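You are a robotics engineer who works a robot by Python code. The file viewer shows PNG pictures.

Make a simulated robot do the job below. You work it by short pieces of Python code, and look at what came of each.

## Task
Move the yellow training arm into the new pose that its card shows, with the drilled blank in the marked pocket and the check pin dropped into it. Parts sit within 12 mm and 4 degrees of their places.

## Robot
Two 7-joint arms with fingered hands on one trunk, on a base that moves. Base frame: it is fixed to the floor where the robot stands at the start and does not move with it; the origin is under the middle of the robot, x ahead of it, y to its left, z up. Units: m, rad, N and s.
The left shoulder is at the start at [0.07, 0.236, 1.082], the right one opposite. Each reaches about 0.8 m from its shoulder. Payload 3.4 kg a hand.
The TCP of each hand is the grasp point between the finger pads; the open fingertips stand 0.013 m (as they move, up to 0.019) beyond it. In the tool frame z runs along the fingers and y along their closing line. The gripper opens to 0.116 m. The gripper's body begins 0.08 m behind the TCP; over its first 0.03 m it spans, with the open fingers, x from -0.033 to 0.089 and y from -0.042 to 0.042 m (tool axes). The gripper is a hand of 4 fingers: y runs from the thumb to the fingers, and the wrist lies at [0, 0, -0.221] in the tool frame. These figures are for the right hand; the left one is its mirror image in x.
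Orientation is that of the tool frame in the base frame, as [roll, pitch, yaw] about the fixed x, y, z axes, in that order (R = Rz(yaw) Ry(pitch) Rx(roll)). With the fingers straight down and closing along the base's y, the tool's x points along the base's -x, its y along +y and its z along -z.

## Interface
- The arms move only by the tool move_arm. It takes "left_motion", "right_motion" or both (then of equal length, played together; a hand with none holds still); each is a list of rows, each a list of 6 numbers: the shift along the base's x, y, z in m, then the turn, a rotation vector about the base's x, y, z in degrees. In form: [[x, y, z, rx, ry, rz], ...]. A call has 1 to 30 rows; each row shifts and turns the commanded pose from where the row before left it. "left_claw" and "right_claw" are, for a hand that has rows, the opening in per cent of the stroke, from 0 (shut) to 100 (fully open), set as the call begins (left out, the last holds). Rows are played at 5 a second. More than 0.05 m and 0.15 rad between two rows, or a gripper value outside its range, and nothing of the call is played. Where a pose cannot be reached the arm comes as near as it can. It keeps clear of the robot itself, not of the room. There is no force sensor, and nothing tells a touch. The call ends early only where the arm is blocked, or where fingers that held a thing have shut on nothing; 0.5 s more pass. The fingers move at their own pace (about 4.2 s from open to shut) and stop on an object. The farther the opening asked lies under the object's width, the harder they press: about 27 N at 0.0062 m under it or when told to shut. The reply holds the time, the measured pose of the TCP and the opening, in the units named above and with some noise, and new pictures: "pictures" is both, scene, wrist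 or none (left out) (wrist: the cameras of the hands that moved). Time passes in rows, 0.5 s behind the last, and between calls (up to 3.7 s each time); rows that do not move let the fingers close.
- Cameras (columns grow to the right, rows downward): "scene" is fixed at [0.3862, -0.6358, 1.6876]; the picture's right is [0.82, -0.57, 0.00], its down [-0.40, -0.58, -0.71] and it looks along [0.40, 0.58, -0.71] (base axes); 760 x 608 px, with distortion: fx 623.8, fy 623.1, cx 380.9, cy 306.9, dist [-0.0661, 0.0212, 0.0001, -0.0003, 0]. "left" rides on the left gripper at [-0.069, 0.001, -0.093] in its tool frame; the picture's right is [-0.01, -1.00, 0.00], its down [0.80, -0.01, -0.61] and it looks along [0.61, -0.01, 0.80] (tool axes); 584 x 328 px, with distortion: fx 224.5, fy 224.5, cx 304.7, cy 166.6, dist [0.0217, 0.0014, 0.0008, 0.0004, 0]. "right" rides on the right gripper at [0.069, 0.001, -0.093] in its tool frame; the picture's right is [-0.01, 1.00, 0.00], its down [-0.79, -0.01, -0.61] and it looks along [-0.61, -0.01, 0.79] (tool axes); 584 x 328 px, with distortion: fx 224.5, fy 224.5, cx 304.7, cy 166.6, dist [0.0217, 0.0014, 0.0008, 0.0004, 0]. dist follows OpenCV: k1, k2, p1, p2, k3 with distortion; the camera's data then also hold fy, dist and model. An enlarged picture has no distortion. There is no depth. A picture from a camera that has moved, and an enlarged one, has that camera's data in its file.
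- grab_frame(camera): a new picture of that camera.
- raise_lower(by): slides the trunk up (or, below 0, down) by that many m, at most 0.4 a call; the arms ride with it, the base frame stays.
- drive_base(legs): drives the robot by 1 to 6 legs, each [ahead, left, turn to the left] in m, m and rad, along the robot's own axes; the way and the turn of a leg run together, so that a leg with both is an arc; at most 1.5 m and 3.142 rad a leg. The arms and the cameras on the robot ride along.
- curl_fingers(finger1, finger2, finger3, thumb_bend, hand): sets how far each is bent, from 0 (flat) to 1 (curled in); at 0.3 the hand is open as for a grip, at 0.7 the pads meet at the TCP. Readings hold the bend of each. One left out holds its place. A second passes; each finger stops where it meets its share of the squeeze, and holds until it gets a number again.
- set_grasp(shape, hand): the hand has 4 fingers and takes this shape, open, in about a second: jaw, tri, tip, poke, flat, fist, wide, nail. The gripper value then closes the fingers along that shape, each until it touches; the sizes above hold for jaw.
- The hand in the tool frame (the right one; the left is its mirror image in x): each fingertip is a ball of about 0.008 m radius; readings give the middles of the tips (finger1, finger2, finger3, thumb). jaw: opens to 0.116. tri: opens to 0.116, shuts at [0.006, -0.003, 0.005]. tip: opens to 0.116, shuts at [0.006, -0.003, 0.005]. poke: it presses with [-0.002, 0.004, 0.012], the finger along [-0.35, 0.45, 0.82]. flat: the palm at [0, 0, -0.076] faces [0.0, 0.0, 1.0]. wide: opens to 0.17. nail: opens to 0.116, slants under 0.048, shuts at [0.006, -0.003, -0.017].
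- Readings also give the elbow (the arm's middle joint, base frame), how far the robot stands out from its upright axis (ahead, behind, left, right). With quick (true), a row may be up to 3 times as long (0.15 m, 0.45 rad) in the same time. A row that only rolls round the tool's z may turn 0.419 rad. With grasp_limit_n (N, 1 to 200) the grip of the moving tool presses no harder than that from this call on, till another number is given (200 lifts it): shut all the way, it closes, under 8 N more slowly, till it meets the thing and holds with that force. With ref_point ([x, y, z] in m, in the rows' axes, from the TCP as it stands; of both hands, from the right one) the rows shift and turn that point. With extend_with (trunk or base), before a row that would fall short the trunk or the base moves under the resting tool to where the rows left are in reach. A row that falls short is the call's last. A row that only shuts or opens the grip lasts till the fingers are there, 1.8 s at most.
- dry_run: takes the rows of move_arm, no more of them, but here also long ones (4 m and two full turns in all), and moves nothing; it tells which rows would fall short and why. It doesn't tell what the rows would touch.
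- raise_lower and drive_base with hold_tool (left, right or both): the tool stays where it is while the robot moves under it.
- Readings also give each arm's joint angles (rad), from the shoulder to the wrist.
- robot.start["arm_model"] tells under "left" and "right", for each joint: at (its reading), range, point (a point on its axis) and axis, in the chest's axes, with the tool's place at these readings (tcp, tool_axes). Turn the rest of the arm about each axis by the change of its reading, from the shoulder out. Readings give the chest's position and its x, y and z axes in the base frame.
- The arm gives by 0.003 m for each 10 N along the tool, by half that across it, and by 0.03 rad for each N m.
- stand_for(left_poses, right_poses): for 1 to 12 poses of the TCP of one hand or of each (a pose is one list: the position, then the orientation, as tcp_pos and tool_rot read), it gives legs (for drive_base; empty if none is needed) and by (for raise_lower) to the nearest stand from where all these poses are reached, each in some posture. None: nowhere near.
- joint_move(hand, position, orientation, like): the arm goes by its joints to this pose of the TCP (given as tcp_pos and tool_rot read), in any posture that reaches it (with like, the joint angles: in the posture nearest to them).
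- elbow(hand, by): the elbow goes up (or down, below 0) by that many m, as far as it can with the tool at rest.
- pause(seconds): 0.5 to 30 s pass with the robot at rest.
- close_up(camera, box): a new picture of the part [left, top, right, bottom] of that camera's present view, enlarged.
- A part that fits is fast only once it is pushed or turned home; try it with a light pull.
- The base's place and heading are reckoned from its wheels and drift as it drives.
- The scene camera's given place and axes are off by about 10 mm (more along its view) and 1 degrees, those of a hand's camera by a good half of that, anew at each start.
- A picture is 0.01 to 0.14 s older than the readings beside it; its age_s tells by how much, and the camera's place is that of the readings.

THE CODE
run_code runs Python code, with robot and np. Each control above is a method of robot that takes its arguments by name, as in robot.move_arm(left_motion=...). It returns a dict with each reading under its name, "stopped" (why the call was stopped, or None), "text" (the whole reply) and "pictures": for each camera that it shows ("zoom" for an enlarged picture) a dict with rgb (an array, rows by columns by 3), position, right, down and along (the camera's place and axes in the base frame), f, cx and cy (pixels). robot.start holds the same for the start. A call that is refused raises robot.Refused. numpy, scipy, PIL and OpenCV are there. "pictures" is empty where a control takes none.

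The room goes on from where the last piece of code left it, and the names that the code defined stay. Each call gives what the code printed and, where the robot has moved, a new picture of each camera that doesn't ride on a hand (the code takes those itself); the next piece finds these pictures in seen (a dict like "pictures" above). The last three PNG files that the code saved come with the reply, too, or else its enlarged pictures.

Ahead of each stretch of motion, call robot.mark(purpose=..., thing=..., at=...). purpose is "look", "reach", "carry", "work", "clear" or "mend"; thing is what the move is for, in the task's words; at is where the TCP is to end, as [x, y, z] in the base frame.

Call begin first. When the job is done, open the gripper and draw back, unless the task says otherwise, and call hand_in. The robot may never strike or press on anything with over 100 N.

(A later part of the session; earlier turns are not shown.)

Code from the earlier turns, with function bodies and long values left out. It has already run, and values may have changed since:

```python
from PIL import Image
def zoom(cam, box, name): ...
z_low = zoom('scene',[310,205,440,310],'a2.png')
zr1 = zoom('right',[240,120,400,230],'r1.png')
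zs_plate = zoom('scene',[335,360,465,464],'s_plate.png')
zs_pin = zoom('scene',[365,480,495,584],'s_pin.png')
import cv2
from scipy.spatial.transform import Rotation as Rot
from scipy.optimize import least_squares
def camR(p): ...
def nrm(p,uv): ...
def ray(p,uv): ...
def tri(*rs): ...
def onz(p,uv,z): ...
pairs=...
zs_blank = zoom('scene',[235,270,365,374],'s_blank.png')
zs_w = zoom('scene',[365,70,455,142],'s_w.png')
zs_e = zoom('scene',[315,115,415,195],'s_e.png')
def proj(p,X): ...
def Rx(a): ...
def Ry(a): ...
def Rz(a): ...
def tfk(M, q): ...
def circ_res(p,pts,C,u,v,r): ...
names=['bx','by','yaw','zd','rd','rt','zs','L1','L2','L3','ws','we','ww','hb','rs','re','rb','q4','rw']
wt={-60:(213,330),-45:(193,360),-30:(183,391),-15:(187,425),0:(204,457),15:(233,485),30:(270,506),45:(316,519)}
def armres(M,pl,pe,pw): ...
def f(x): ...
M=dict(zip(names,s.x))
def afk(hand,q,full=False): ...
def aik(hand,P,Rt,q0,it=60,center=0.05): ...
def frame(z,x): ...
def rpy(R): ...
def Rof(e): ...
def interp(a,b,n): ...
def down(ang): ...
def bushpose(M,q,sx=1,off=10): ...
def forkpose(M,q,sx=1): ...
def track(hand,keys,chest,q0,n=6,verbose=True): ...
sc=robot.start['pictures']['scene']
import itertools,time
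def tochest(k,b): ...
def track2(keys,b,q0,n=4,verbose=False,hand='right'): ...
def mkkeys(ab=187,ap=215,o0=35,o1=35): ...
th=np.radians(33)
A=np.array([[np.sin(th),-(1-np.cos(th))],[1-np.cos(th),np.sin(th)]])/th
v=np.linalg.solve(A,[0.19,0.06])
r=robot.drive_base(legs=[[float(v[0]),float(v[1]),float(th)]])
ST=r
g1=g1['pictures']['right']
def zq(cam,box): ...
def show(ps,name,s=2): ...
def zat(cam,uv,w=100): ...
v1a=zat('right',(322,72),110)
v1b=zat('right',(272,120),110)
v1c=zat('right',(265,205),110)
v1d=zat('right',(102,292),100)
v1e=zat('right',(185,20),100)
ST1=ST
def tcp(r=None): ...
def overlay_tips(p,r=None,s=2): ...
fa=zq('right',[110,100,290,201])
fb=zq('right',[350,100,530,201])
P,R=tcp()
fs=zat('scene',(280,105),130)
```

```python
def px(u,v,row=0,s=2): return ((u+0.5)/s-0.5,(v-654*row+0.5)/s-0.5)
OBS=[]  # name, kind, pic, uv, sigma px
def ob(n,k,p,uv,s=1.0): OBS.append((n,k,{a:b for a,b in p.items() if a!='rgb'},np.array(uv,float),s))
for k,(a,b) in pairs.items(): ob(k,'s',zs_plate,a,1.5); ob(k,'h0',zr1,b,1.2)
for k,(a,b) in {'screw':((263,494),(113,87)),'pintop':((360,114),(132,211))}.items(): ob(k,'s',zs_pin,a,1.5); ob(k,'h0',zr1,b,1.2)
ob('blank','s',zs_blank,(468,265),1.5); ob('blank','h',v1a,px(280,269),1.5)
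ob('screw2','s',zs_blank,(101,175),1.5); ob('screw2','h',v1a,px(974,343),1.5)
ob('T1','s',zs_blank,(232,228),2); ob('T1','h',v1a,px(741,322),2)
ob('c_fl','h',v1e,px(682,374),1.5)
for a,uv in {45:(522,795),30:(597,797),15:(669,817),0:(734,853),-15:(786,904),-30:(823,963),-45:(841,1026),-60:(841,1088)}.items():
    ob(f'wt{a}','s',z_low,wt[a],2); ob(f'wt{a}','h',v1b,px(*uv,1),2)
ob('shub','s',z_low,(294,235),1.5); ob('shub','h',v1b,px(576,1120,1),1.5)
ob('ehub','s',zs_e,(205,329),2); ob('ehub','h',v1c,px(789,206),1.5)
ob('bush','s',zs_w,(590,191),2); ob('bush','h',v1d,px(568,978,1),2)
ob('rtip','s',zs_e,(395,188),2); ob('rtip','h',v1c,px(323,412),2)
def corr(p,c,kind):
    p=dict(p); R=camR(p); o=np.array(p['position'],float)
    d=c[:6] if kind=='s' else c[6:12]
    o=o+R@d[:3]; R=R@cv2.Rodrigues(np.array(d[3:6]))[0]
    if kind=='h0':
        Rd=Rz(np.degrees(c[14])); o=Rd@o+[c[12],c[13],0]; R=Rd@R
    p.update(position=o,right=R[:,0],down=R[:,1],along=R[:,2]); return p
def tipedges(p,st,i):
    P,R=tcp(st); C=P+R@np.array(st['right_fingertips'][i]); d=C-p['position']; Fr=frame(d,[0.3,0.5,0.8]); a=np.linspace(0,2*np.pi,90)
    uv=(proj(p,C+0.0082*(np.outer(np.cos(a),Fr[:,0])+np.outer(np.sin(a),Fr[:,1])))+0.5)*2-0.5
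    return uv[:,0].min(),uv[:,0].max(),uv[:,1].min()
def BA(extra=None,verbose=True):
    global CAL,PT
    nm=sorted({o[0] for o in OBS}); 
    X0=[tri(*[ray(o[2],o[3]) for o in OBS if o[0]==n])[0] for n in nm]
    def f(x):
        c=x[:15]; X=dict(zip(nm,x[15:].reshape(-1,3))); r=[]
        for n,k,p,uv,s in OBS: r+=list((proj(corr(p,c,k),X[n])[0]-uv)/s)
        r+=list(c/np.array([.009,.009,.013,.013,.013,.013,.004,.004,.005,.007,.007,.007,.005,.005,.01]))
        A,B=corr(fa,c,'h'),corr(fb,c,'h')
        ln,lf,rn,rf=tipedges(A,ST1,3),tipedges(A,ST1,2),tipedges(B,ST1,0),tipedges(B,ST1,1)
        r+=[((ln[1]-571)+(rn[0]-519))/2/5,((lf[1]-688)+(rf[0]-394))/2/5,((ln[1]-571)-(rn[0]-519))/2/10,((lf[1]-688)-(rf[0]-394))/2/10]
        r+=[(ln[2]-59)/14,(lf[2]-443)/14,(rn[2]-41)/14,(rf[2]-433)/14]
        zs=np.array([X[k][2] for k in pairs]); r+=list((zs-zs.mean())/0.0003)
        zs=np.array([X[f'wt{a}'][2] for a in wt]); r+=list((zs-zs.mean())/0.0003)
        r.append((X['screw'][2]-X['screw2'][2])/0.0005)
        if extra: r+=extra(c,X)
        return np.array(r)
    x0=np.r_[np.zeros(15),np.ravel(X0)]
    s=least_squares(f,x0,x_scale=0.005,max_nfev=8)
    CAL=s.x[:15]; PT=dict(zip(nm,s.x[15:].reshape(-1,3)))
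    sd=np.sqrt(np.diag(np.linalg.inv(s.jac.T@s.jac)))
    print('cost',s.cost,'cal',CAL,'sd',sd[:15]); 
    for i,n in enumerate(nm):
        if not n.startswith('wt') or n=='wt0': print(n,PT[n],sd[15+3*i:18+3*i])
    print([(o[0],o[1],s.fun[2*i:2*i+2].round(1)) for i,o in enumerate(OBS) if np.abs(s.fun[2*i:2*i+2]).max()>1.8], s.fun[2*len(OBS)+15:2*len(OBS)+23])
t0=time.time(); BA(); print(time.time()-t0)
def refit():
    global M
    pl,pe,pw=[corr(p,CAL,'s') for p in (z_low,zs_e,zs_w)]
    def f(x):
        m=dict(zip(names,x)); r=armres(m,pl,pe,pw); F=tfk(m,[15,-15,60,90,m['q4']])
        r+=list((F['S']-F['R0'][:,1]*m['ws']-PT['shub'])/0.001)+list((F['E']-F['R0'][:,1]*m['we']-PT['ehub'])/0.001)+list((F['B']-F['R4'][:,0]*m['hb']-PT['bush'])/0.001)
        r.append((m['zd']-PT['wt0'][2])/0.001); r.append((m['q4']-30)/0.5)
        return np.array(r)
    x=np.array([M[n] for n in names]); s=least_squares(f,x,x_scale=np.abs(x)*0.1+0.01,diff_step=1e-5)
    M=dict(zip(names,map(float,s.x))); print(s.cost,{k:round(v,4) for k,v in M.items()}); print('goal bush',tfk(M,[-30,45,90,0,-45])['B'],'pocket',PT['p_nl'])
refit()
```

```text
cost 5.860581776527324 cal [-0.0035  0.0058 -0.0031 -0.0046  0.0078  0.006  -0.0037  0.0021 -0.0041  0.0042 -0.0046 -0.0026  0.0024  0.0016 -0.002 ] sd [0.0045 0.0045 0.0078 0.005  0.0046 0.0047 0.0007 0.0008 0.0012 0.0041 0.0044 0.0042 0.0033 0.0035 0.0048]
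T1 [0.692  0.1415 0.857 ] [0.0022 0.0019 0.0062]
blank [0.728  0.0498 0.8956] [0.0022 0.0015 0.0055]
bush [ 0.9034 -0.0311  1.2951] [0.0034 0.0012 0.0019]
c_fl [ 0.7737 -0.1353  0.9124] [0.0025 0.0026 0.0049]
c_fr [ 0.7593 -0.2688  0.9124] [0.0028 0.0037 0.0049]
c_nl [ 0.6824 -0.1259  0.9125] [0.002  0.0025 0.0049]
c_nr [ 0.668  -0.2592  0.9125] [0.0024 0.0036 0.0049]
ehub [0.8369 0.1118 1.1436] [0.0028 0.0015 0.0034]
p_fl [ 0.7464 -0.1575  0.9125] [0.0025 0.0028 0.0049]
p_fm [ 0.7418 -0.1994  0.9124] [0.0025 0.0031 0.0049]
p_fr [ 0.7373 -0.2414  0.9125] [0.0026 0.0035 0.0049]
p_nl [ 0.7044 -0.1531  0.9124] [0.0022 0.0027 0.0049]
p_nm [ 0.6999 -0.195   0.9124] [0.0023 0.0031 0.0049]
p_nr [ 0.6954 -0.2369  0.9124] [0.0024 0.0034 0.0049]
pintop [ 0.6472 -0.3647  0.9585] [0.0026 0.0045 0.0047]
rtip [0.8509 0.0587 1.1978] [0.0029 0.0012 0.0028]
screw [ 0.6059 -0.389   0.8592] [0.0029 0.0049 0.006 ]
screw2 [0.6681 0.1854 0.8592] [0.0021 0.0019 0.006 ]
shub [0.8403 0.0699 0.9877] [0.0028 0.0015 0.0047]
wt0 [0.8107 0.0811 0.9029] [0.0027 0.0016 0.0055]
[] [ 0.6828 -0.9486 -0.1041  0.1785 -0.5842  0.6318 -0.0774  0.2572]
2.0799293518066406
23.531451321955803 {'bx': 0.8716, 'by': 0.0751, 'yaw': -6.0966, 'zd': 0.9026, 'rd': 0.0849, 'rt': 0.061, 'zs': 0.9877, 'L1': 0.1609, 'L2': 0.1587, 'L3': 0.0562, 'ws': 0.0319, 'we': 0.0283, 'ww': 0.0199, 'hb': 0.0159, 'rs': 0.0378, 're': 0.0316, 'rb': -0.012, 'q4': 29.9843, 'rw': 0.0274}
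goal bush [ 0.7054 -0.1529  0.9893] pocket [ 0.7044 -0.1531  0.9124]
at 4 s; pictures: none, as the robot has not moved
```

```python
def rows_from(poses,start):
    rows=[];P,R=start
    for p,r in poses:
        rows.append([float(v) for v in np.r_[p-P,Rot.from_matrix(r@R.T).as_rotvec(degrees=True)]]); P,R=p,r
    return rows
def timed(fn,step=0.035,rstep=0.12,nmin=3):
    # fn(s) s in 0..1 -> pose ; rows at even pace with eased ends
    ss=np.linspace(0,1,201); ps=[fn(s) for s in ss]
    d=[0]+[max(np.linalg.norm(b[0]-a[0])/step,Rot.from_matrix(b[1]@a[1].T).magnitude()/rstep,1e-9) for a,b in zip(ps,ps[1:])]
    c=np.cumsum(d); n=max(nmin,int(np.ceil(c[-1]+1.6)))
    w=np.ones(n); w[0]=w[-1]=0.4
    if n>4: w[1]=w[-2]=0.8
    u=np.cumsum(w)/w.sum()*c[-1]
    return [fn(float(np.interp(x,c,ss))) for x in u]
def bez(ctrl,s):
    c=[np.array(p,float) for p in ctrl]
    while len(c)>1: c=[a+(b-a)*s for a,b in zip(c,c[1:])]
    return c[0]
def sm(s,a=0,b=1): t=np.clip((s-a)/(b-a),0,1); return t*t*(3-2*t)
def lin(s,a=0,b=1): return np.clip((s-a)/(b-a),0,1)
def curve(a,b,via=(),ra=0,rb=1,**k):
    rv=Rot.from_matrix(b[1]@a[1].T).as_rotvec()
    return timed(lambda s:(bez([a[0],*via,b[0]],s),Rot.from_rotvec(rv*lin(s,ra,rb)).as_matrix()@a[1]),**k)
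CMD=tcp()
def report():
    P,R=tcp(); print('t',ST['t'],'stopped',ST['stopped'],'P',P,'err',(P-CMD[0]),'rot err',Rot.from_matrix(R@CMD[1].T).as_rotvec(degrees=True).round(2),'gap',ST['right_finger_gap'],'\n q',ST['right_joint angles'],'elbow',ST['right_elbow'],'tips',ST['right_fingertips'],'base',ST['robot x, y, heading'],ST['chest position'])
def go(poses,claw=None,**k):
    global ST,CMD
    a=dict(right_motion=rows_from(poses,CMD),**k)
    if claw is not None: a['right_claw']=claw
    ST=robot.move_arm(**a); CMD=poses[-1]; report()
    if ST['stopped'] or not ST['text'].startswith('t:'): print(ST['text'][:600])
def dry(poses): print(robot.dry_run(right_motion=rows_from(poses,CMD))['text'])
Rb=down(187)
above=(np.array([*PT['blank'][:2],0.96]),Rb)
ps=curve(CMD,above,via=[above[0]+[0,0,0.1]],step=0.042); print(len(ps))
d=robot.dry_run(right_motion=rows_from(ps+[(np.array([*PT['blank'][:2],0.887]),Rb),(np.array([0.704,-0.153,0.96]),Rb)],CMD)); print(d['text'])
```

```text
10
every row is in reach
right fingertips at the last pose, as now bent (base frame): [[0.674, -0.09, 0.956], [0.712, -0.085, 0.956], [0.728, -0.216, 0.956], [0.69, -0.221, 0.956]]
at 4 s; pictures: scene
```

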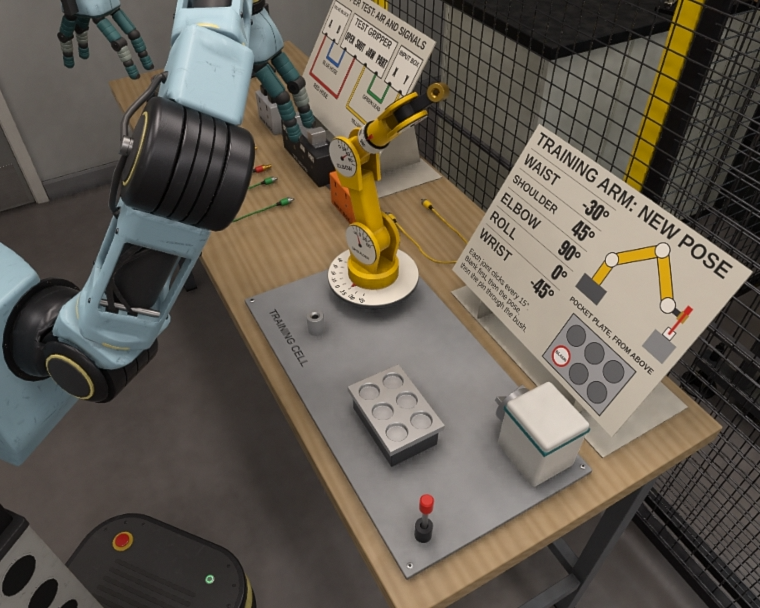

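```python
robot.mark(purpose='reach',thing='drilled blank',at=[0.728,0.05,0.887])
go(ps,claw=40)
def look(name='g.png',cam='right'):
    g=robot.grab_frame(camera=cam)['pictures'][cam]; show([g],name); return g
g2=look()
def at(g,X,kind='h'): return proj(corr(g,CAL,kind),X)[0]
for n in ('blank','wt15','shub','p_nl','c_fl','screw2'): print(n,at(g2,PT[n]))
v2a=zat('right',at(g2,PT['blank']),130); v2b=zat('right',at(g2,PT['wt0']),180)
show([v2a,v2b],'v1.png')
for p,ns in ((v2a,['blank']),(v2b,[f'wt{a}' for a in wt])):
    for n in ns: print(n,at(p,PT[n])*2+0.5)
```

```text
t 7.3 stopped None P [0.7253 0.0479 0.96  ] err [-0.0027 -0.0019  0.    ] rot err [0.13 0.19 0.02] gap 0.0463 
 q [-0.538, 2.306, 0.316, 1.972, -1.07, 1.058, 2.618] elbow [0.5934, -0.193, 1.3169] tips [[0.0183, 0.0318, 0.005], [-0.0194, 0.0309, 0.0046], [-0.019, -0.0312, 0.0044], [0.019, -0.0318, 0.0059]] base [0.1941, 0.0596, 0.585] [0.1991, 0.0646, 1.171]
blank [310.6439 114.9831]
wt15 [315.301  199.1778]
shub [320.0666 308.9348]
p_nl [-39.251   47.1097]
c_fl [ 64.2547 152.4367]
screw2 [494.6209  40.9995]
blank [585.2633 326.8317]
wt-60 [837.018  503.6866]
wt-45 [810.0021 447.1311]
wt-30 [760.1114 395.7763]
wt-15 [682.0525 354.327 ]
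wt0 [586.1469 328.2295]
wt15 [481.1375 321.6573]
wt30 [379.9234 333.4294]
wt45 [287.7669 364.3406]
at 7 s; pictures: scene, g.png, v1.png
```

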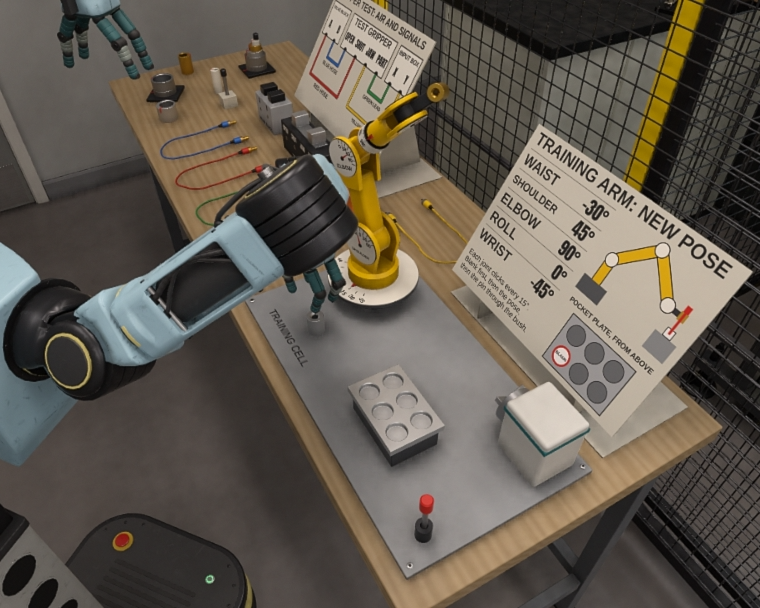

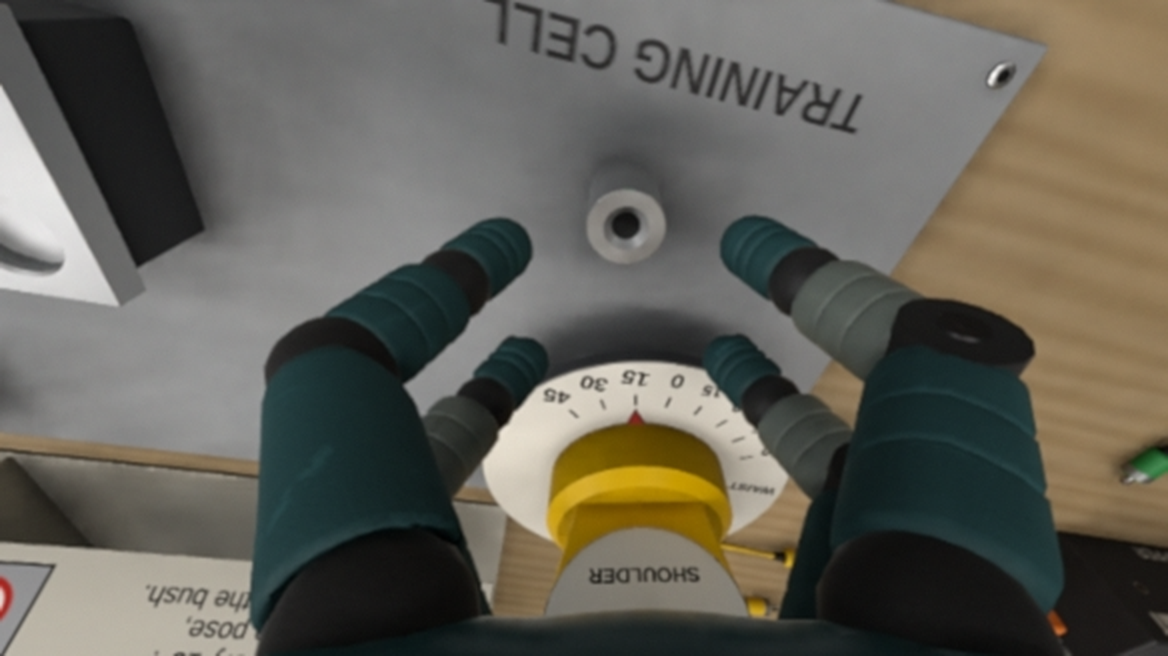

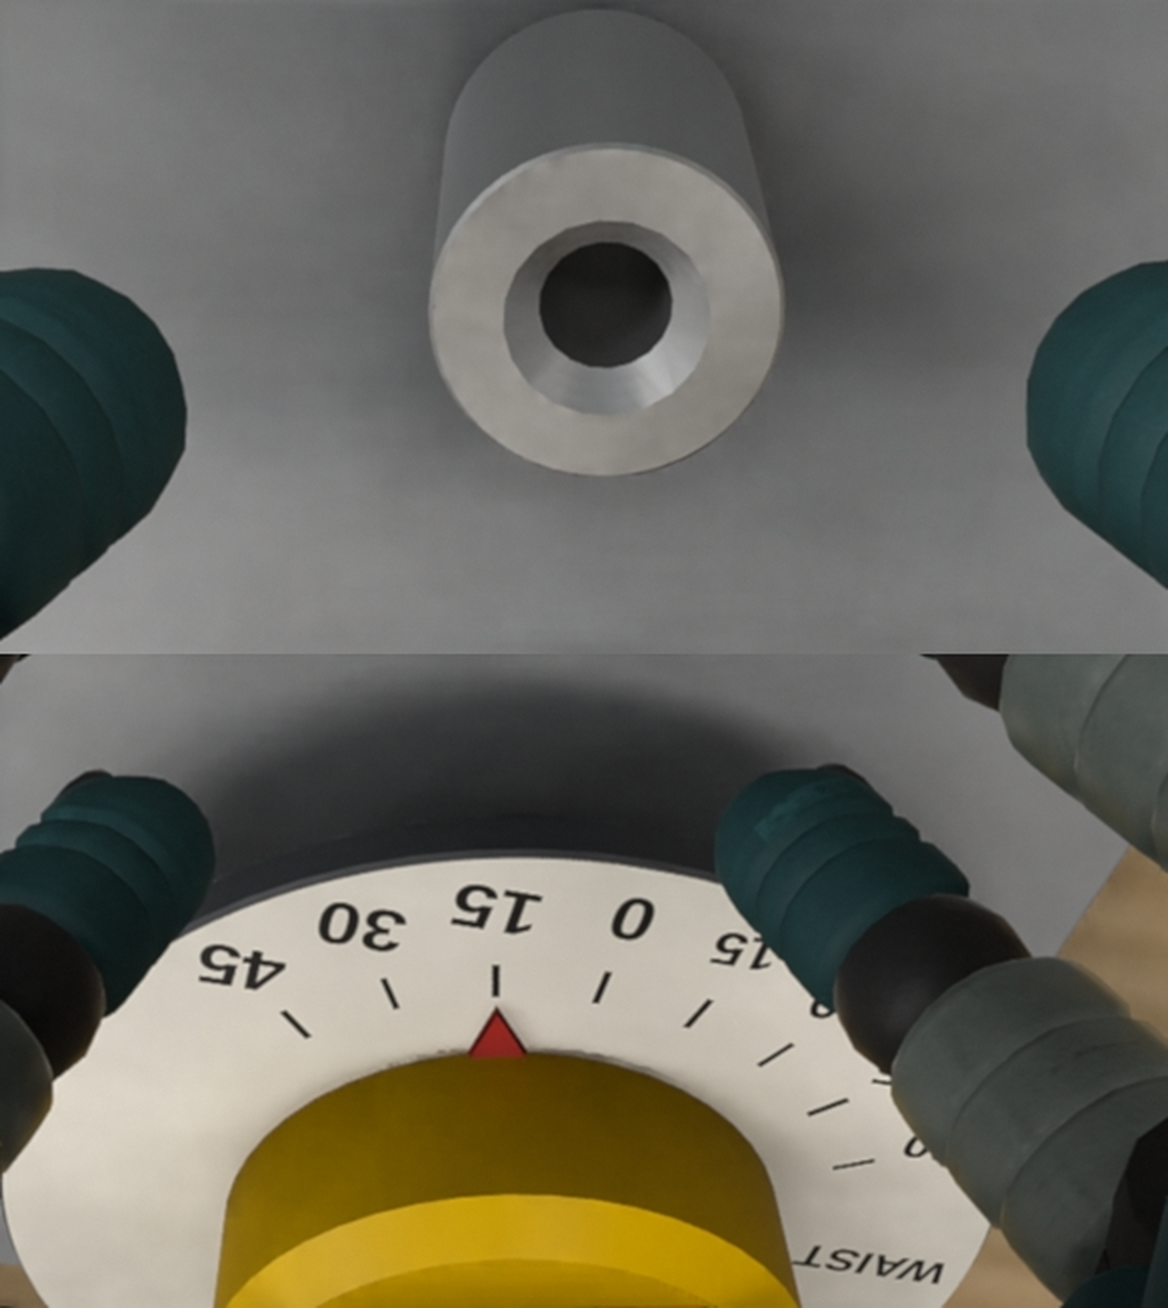

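```python
ob('blank','h',v2a,px(607,319),1.5)
for a,uv in {45:(296,1024),30:(391,993),15:(496,981),0:(602,987),-15:(698,1013),-30:(776,1054),-45:(828,1107),-60:(853,1164)}.items(): ob(f'wt{a}','h',v2b,px(*uv,1),2.5)
ob('screw2','h',g2,px(1002,75),0.7); ob('c_fl','h',g2,px(120,305),0.7); ob('T1','h',g2,px(856,131),0.8)
BA(); refit()
p=corr(v2a,CAL,'h'); zt=PT['blank'][2]
print('dia',np.linalg.norm(onz(p,px(430,313),zt)-onz(p,px(783,313),zt)),'hole',np.linalg.norm(onz(p,px(540,304),zt-0.003)-onz(p,px(672,304),zt-0.003)))
for z in (0.852,0.856,0.86,0.864): print(z,np.linalg.norm((onz(p,px(603,8),z)-PT['blank'])[:2]))
p=corr(zs_plate,CAL,'s'); zt=PT['p_nl'][2]
print('pocket dia',np.linalg.norm(onz(p,(138.5,182),zt)-onz(p,(264.5,182),zt)))
for dz in (0.005,0.007,0.009): print(dz,[np.linalg.norm((onz(p,uv,zt-dz)-PT['p_nl'])[:2]).round(4) for uv in ((201,154),(146,195),(258,195))])
```

```text
cost 8.651346096523646 cal [-0.0032  0.0047  0.0051 -0.0035  0.0034  0.0093 -0.0046  0.0024 -0.0038  0.0064  0.0015  0.0007  0.0035  0.0012  0.002 ] sd [0.004  0.0034 0.002  0.003  0.0037 0.0037 0.0005 0.0006 0.0011 0.001  0.0025 0.0036 0.0021 0.003  0.0038]
T1 [0.6891 0.1419 0.8627] [0.001  0.0012 0.0022]
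blank [0.725  0.0514 0.9002] [0.0009 0.0004 0.0015]
bush [ 0.8999 -0.0304  1.2947] [0.0015 0.0011 0.0012]
c_fl [ 0.7702 -0.132   0.9162] [0.0011 0.0006 0.0012]
c_fr [ 0.7558 -0.2644  0.9163] [0.0017 0.001  0.0013]
c_nl [ 0.68   -0.1227  0.9163] [0.0011 0.0009 0.0013]
c_nr [ 0.6657 -0.2549  0.9163] [0.0016 0.0011 0.0013]
ehub [0.8334 0.1113 1.146 ] [0.0014 0.001  0.0016]
p_fl [ 0.7432 -0.154   0.9163] [0.0013 0.0009 0.0013]
p_fm [ 0.7387 -0.1956  0.9163] [0.0014 0.0009 0.0013]
p_fr [ 0.7341 -0.2372  0.9163] [0.0016 0.001  0.0013]
p_nl [ 0.7018 -0.1496  0.9163] [0.0012 0.0009 0.0013]
p_nm [ 0.6973 -0.1912  0.9163] [0.0014 0.001  0.0013]
p_nr [ 0.6927 -0.2327  0.9163] [0.0015 0.001  0.0013]
pintop [ 0.6453 -0.3595  0.9619] [0.0022 0.0013 0.0019]
rtip [0.8474 0.0586 1.1992] [0.0015 0.001  0.0015]
screw [ 0.6038 -0.3834  0.8648] [0.0022 0.0013 0.0017]
screw2 [0.6652 0.1856 0.8648] [0.001  0.0011 0.0017]
shub [0.8362 0.0707 0.9913] [0.0011 0.0009 0.0016]
wt0 [0.8068 0.0823 0.9074] [0.001  0.0007 0.0013]
[] [ 0.6205 -1.0143 -0.238   0.0573 -0.6163  0.7817 -0.3271  0.0614]
32.428255900069054 {'bx': 0.8661, 'by': 0.0747, 'yaw': -6.4316, 'zd': 0.9085, 'rd': 0.0839, 'rt': 0.0603, 'zs': 0.992, 'L1': 0.1585, 'L2': 0.1597, 'L3': 0.0538, 'ws': 0.0307, 'we': 0.0264, 'ww': 0.0203, 'hb': 0.0095, 'rs': 0.0374, 're': 0.0314, 'rb': -0.0119, 'q4': 29.9864, 'rw': 0.0251}
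goal bush [ 0.7005 -0.1496  0.9912] pocket [ 0.7018 -0.1496  0.9163]
dia 0.02952650288614537 hole 0.011217402119634044
0.852 0.01179513442922805
0.856 0.01289454400205372
0.86 0.013997630911238328
0.864 0.0151035894582255
pocket dia 0.033209143460468986
0.005 [np.float64(0.0132), np.float64(0.0147), np.float64(0.0149)]
0.007 [np.float64(0.0147), np.float64(0.0149), np.float64(0.0149)]
0.009 [np.float64(0.0163), np.float64(0.0151), np.float64(0.0151)]
at 7 s; pictures: none, as the robot has not moved
```

```python
CMD=(tcp()[0],CMD[1])
grip=(np.array([*PT['blank'][:2],0.892]),Rb)
go(curve(CMD,grip,via=[grip[0]+[0,0,0.05]],step=0.022),claw=24)
go([CMD]*2,claw=0,grasp_limit_n=16)
g3=look()
v3=zat('right',(313,165),200); Image.fromarray(overlay_tips(corr(v3,CAL,'h'))).save('v1.png'); print(at(v3,PT['blank'])*2+0.5)
```

```text
t 8.7 stopped None P [0.7251 0.0511 0.8935] err [ 0.0001 -0.0003  0.0015] rot err [-0.    0.29  0.02] gap 0.0278 
 q [-0.733, 2.342, 0.311, 1.951, -1.162, 0.887, 2.672] elbow [0.6139, -0.1693, 1.3029] tips [[0.0189, 0.0216, 0.0037], [-0.0183, 0.0213, 0.0042], [-0.0189, -0.022, 0.0039], [0.0191, -0.0217, 0.005]] base [0.1941, 0.0596, 0.585] [0.1992, 0.0648, 1.1709]
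t 10.7 stopped None P [0.7251 0.051  0.8935] err [ 0.0001 -0.0004  0.0015] rot err [0.11 0.3  0.02] gap 0.0024 
 q [-0.731, 2.342, 0.311, 1.951, -1.162, 0.887, 2.672] elbow [0.6139, -0.1693, 1.3029] tips [[0.0194, 0.0084, 0.0031], [-0.0192, 0.006, 0.0032], [-0.0198, -0.006, 0.0041], [0.02, -0.0039, 0.0031]] base [0.1941, 0.0596, 0.585] [0.1992, 0.0647, 1.1709]
[587.5521 341.2731]
at 11 s; pictures: scene, g.png, v1.png
```

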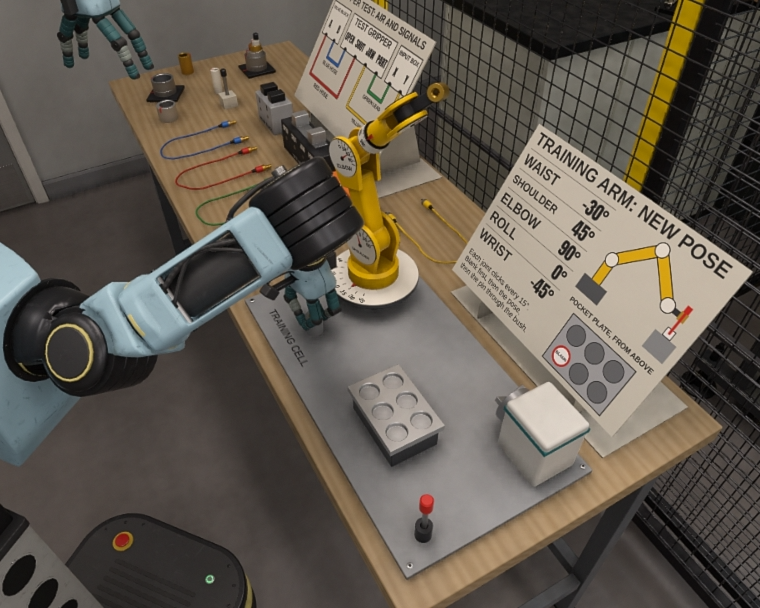

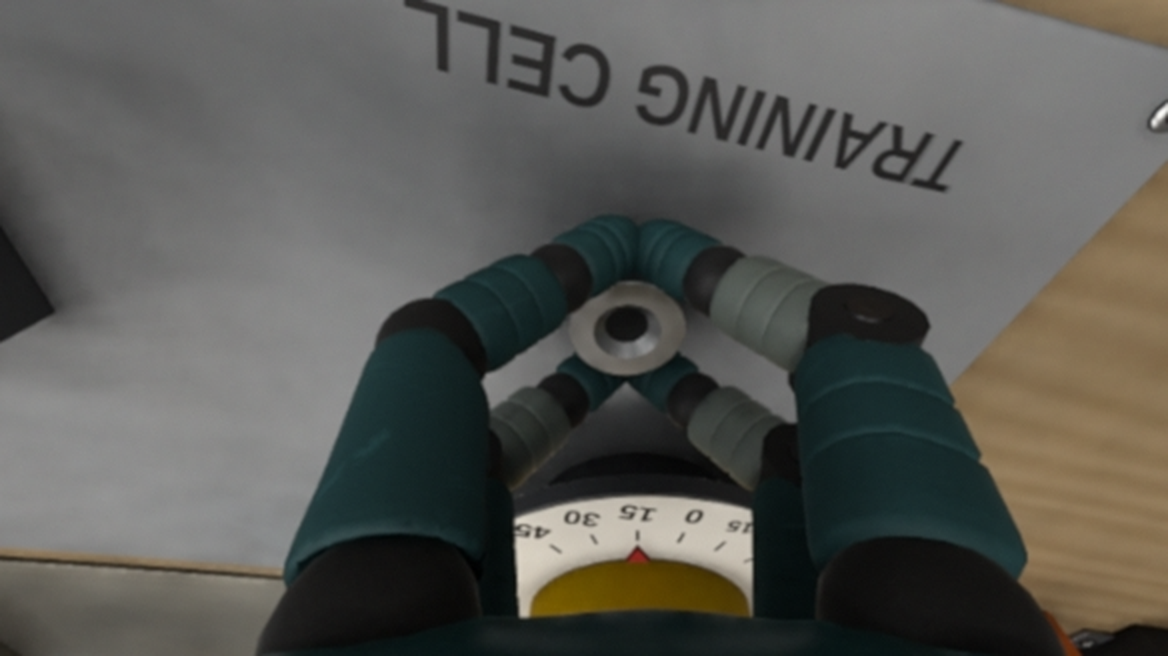

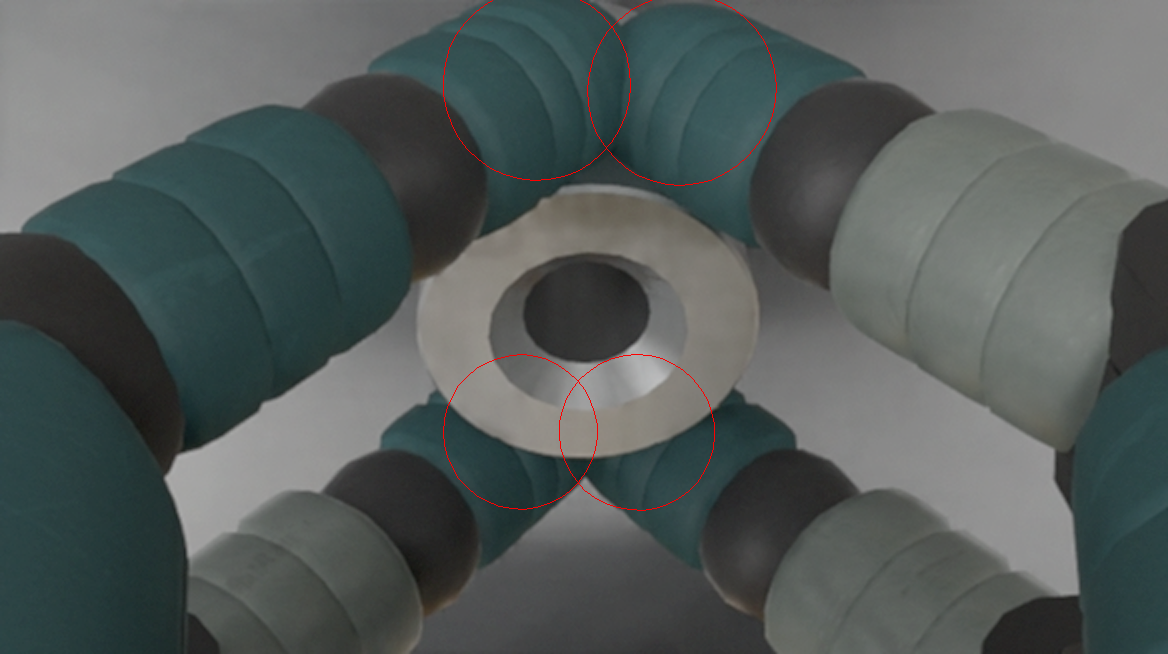

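```python
robot.mark(purpose='carry',thing='drilled blank',at=[0.702,-0.150,0.939])
go(curve(CMD,(CMD[0]+[0,-0.003,0.035],Rb),step=0.02))
g4=look()
v4=zat('right',(313,165),200); Image.fromarray(overlay_tips(corr(v4,CAL,'h'))).save('v1.png')
s4=zat('scene',at(sc,tcp()[0],'s'),110); show([s4],'s.png',1)
```

```text
t 12.1 stopped None P [0.7251 0.0495 0.9293] err [0.0001 0.0011 0.0023] rot err [0.11 0.3  0.02] gap 0.0011 
 q [-0.623, 2.32, 0.309, 1.97, -1.114, 0.976, 2.642] elbow [0.6052, -0.1845, 1.3113] tips [[0.0194, 0.0084, 0.0031], [-0.0184, 0.0058, 0.0029], [-0.0191, -0.0049, 0.0036], [0.0202, -0.003, 0.0029]] base [0.1941, 0.0596, 0.585] [0.1992, 0.0646, 1.1709]
at 12 s; pictures: scene, g.png, v1.png, s.png
```

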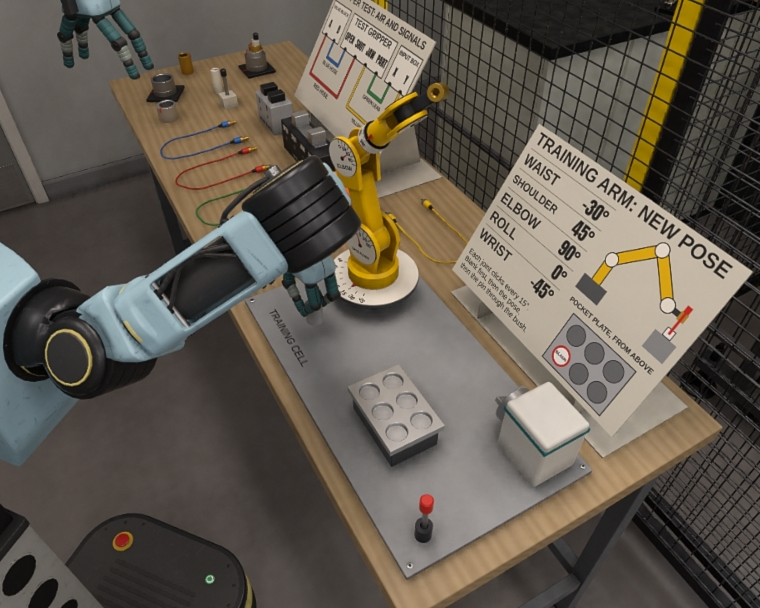

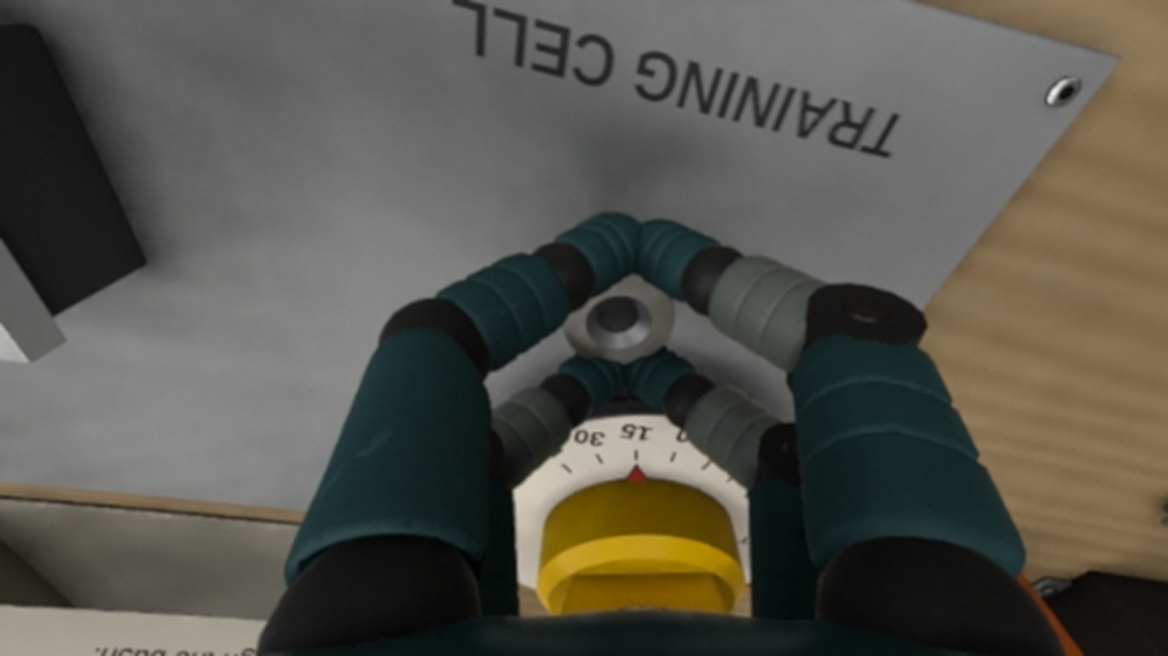

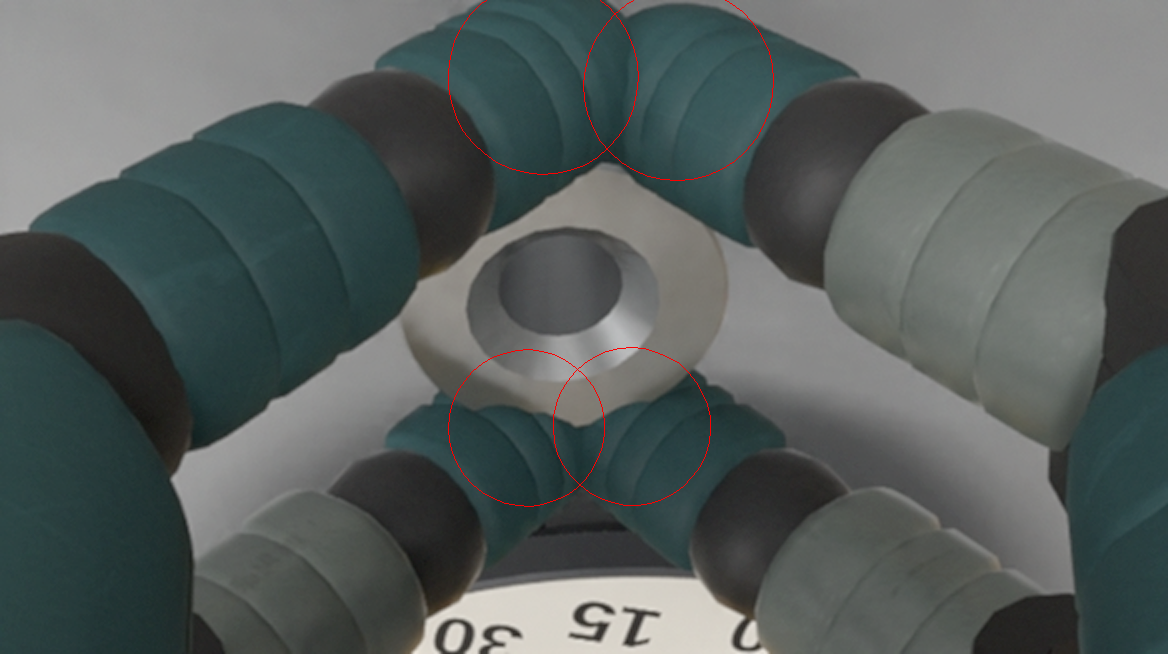

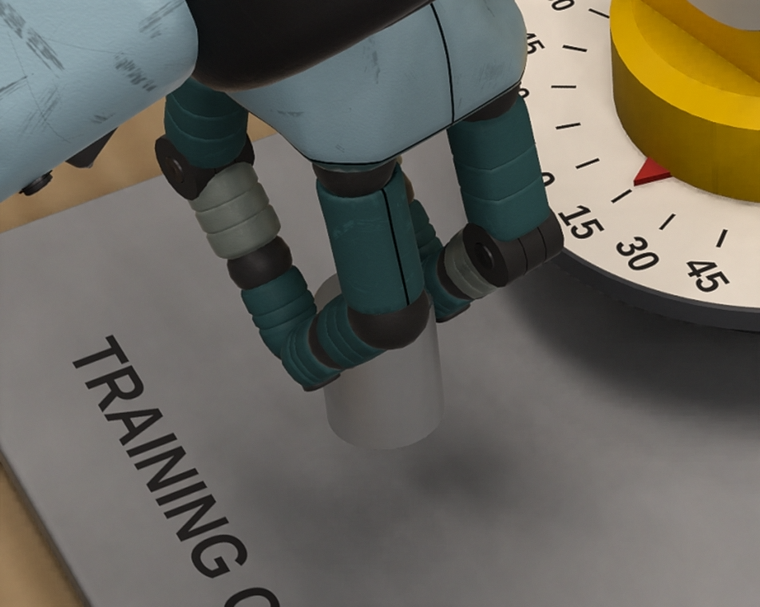

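```python
def line_res(p,pts,C,ax,r):
    # silhouette lines of a cylinder: distance of ray to axis minus r, in px
    out=[]
    for uv in pts:
        o,d=ray(p,uv); n=np.cross(d,ax); n/=np.linalg.norm(n)
        out.append((abs((C-o)@n)-r)*p['f']/np.linalg.norm(C-o))
    return np.array(out)
def fitblank(ph,outer,inner,ps=None,bottom=(),sides=()):
    def f(x):
        C=x[:3]; R=Rx(x[3])@Ry(x[4]); r=[]
        r+=list(circ_res(ph,outer,C,R[:,0],R[:,1],0.01476)); r+=list(circ_res(ph,inner,C,R[:,0],R[:,1],0.0086))
        if ps is not None:
            r+=list(circ_res(ps,bottom,C-R[:,2]*0.0375,R[:,0],R[:,1],0.01476)/1.5); r+=list(line_res(ps,sides,C,R[:,2],0.01476)/1.5)
        return np.array(r)
    s=least_squares(f,np.r_[tcp()[0],0.1,0.1],x_scale=[.01]*3+[10,10],diff_step=[1e-5]*3+[1e-2]*2)
    R=Rx(s.x[3])@Ry(s.x[4]); print('top-TCP',s.x[:3]-tcp()[0],'tilt',s.x[3:],'bottom-TCP',s.x[:3]-R[:,2]*0.0375-tcp()[0],s.fun.round(1)); return s.x
x=fitblank(corr(v4,CAL,'h'),[px(*a) for a in ((402,315),(728,285),(413,360),(440,393),(700,368),(715,235),(608,163))],[px(*a) for a in ((467,305),(659,300),(565,227),(562,381),(495,252),(632,250),(493,360),(632,357))],corr(s4,CAL,'s'),[(385,449),(345,439),(425,436)],[(326,395),(437,335),(441,385)])
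ST=robot.pause(seconds=0.5); report()
v5=zat('right',(313,165),200); show([v4,v5],'v1.png')
```

```text
top-TCP [-0.0016 -0.0015  0.0044] tilt [-2.2036  2.652 ] bottom-TCP [-0.0033 -0.0029 -0.0331] [-2.8 -1.5 -0.   1.1 -0.2 -0.1  2.1 -0.5 -1.1 -0.2  0.4 -0.4 -1.4  0.5  0.4  0.7  0.1  0.1 -0.4 -1.5 -1.1]
t 12.6 stopped None P [0.7253 0.0492 0.9293] err [0.0003 0.0008 0.0023] rot err [0.11 0.3  0.02] gap 0.0011 
 q [-0.623, 2.32, 0.309, 1.97, -1.114, 0.976, 2.642] elbow [0.6052, -0.1845, 1.3113] tips [[0.0194, 0.0084, 0.0031], [-0.0184, 0.0058, 0.0029], [-0.0191, -0.0049, 0.0036], [0.0202, -0.003, 0.0029]] base [0.1941, 0.0596, 0.585] [0.1992, 0.0646, 1.1709]
at 13 s; pictures: scene, v1.png
```

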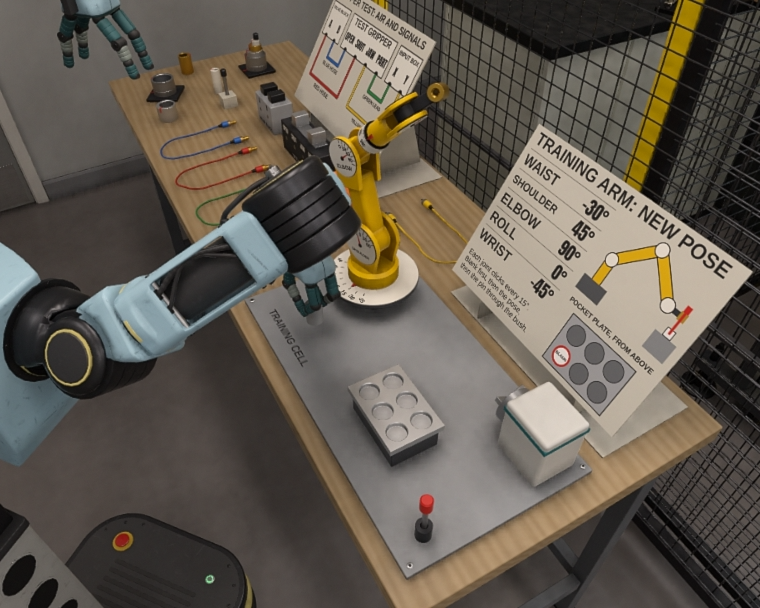

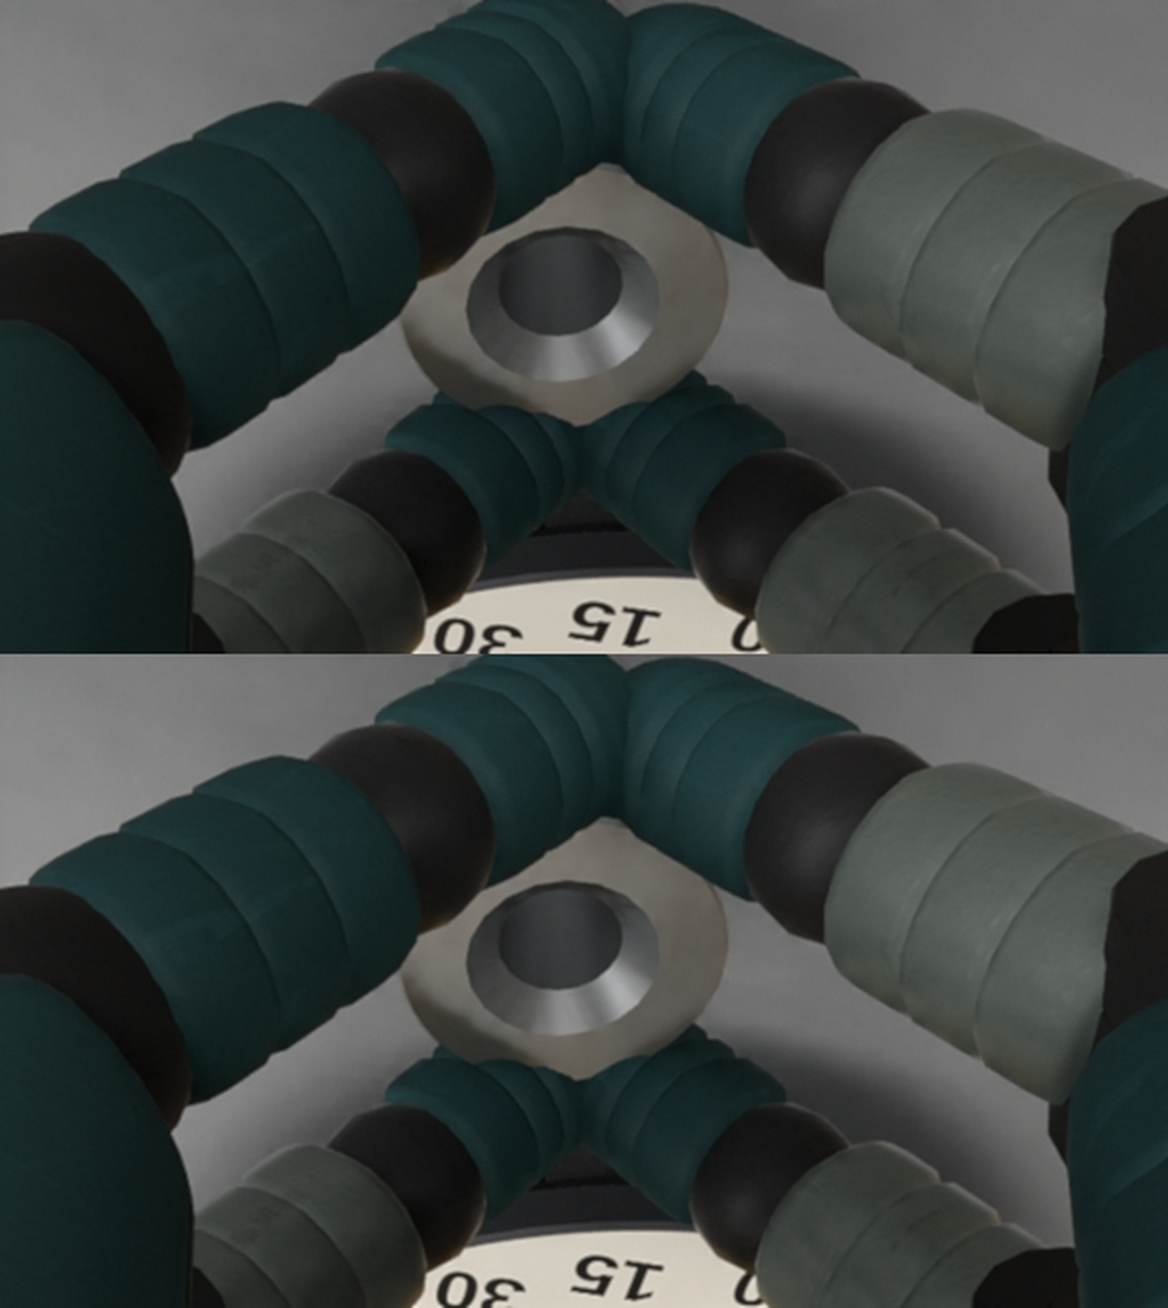

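```python
P,R=tcp(); Rbl=Rx(x[3])@Ry(x[4])
bl_top=R.T@(x[:3]-P); bl_R=R.T@Rbl
CMD=(P,R)
Rp=Rbl.T@R
def blank_pose(bottom,Rp): return (np.array(bottom)-Rp@(bl_top-bl_R[:,2]*0.0375),Rp)
tgt=blank_pose(PT['p_nl']+[0,0,0.018],Rp)
go(curve(CMD,tgt,via=[CMD[0]+[0,-0.02,0.06],tgt[0]+[0,0.01,0.035]],step=0.028))
g5=look()
v5=zat('right',(313,165),200); v5b=zat('right',(270,140),260)
s5=zat('scene',at(sc,tcp()[0]-[0,0,0.02],'s'),110); show([s5],'s.png',1); show([v5,v5b],'v1.png')
for n in pairs: print(n,at(g5,PT[n])*2+.5,at(v5b,PT[n])*2+.5+[0,654])
```

```text
t 15.0 stopped None P [ 0.7035 -0.148   0.9675] err [-0.0002  0.0003 -0.    ] rot err [-0.06 -0.26 -0.25] gap 0.0011 
 q [0.49, 2.248, -0.796, 2.206, -1.168, 1.035, 2.15] elbow [0.4628, -0.3141, 1.3158] tips [[0.0194, 0.0084, 0.0031], [-0.0184, 0.0058, 0.0029], [-0.0191, -0.0049, 0.0036], [0.0209, -0.0036, 0.0024]] base [0.1941, 0.0596, 0.585] [0.1993, 0.065, 1.171]
c_nl [699.9837 177.0229] [939.12   749.2443]
c_fl [632.3001 372.553 ] [ 787.634  1187.8031]
c_fr [309.2197 329.7461] [  67.3817 1091.3405]
c_nr [240.4091  75.6127] [-76.8275 531.338 ]
p_nl [610.3216 231.03  ] [738.226  869.8228]
p_fl [588.3173 322.7399] [ 688.7779 1075.8578]
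p_nm [488.5826 208.1868] [465.2217 818.9531]
p_fm [483.5596 306.9138] [ 453.6597 1040.3042]
p_nr [353.5789 182.4202] [165.8343 762.9791]
p_fr [368.9748 289.5592] [ 198.7454 1001.6148]
at 15 s; pictures: scene, g.png, s.png, v1.png
```

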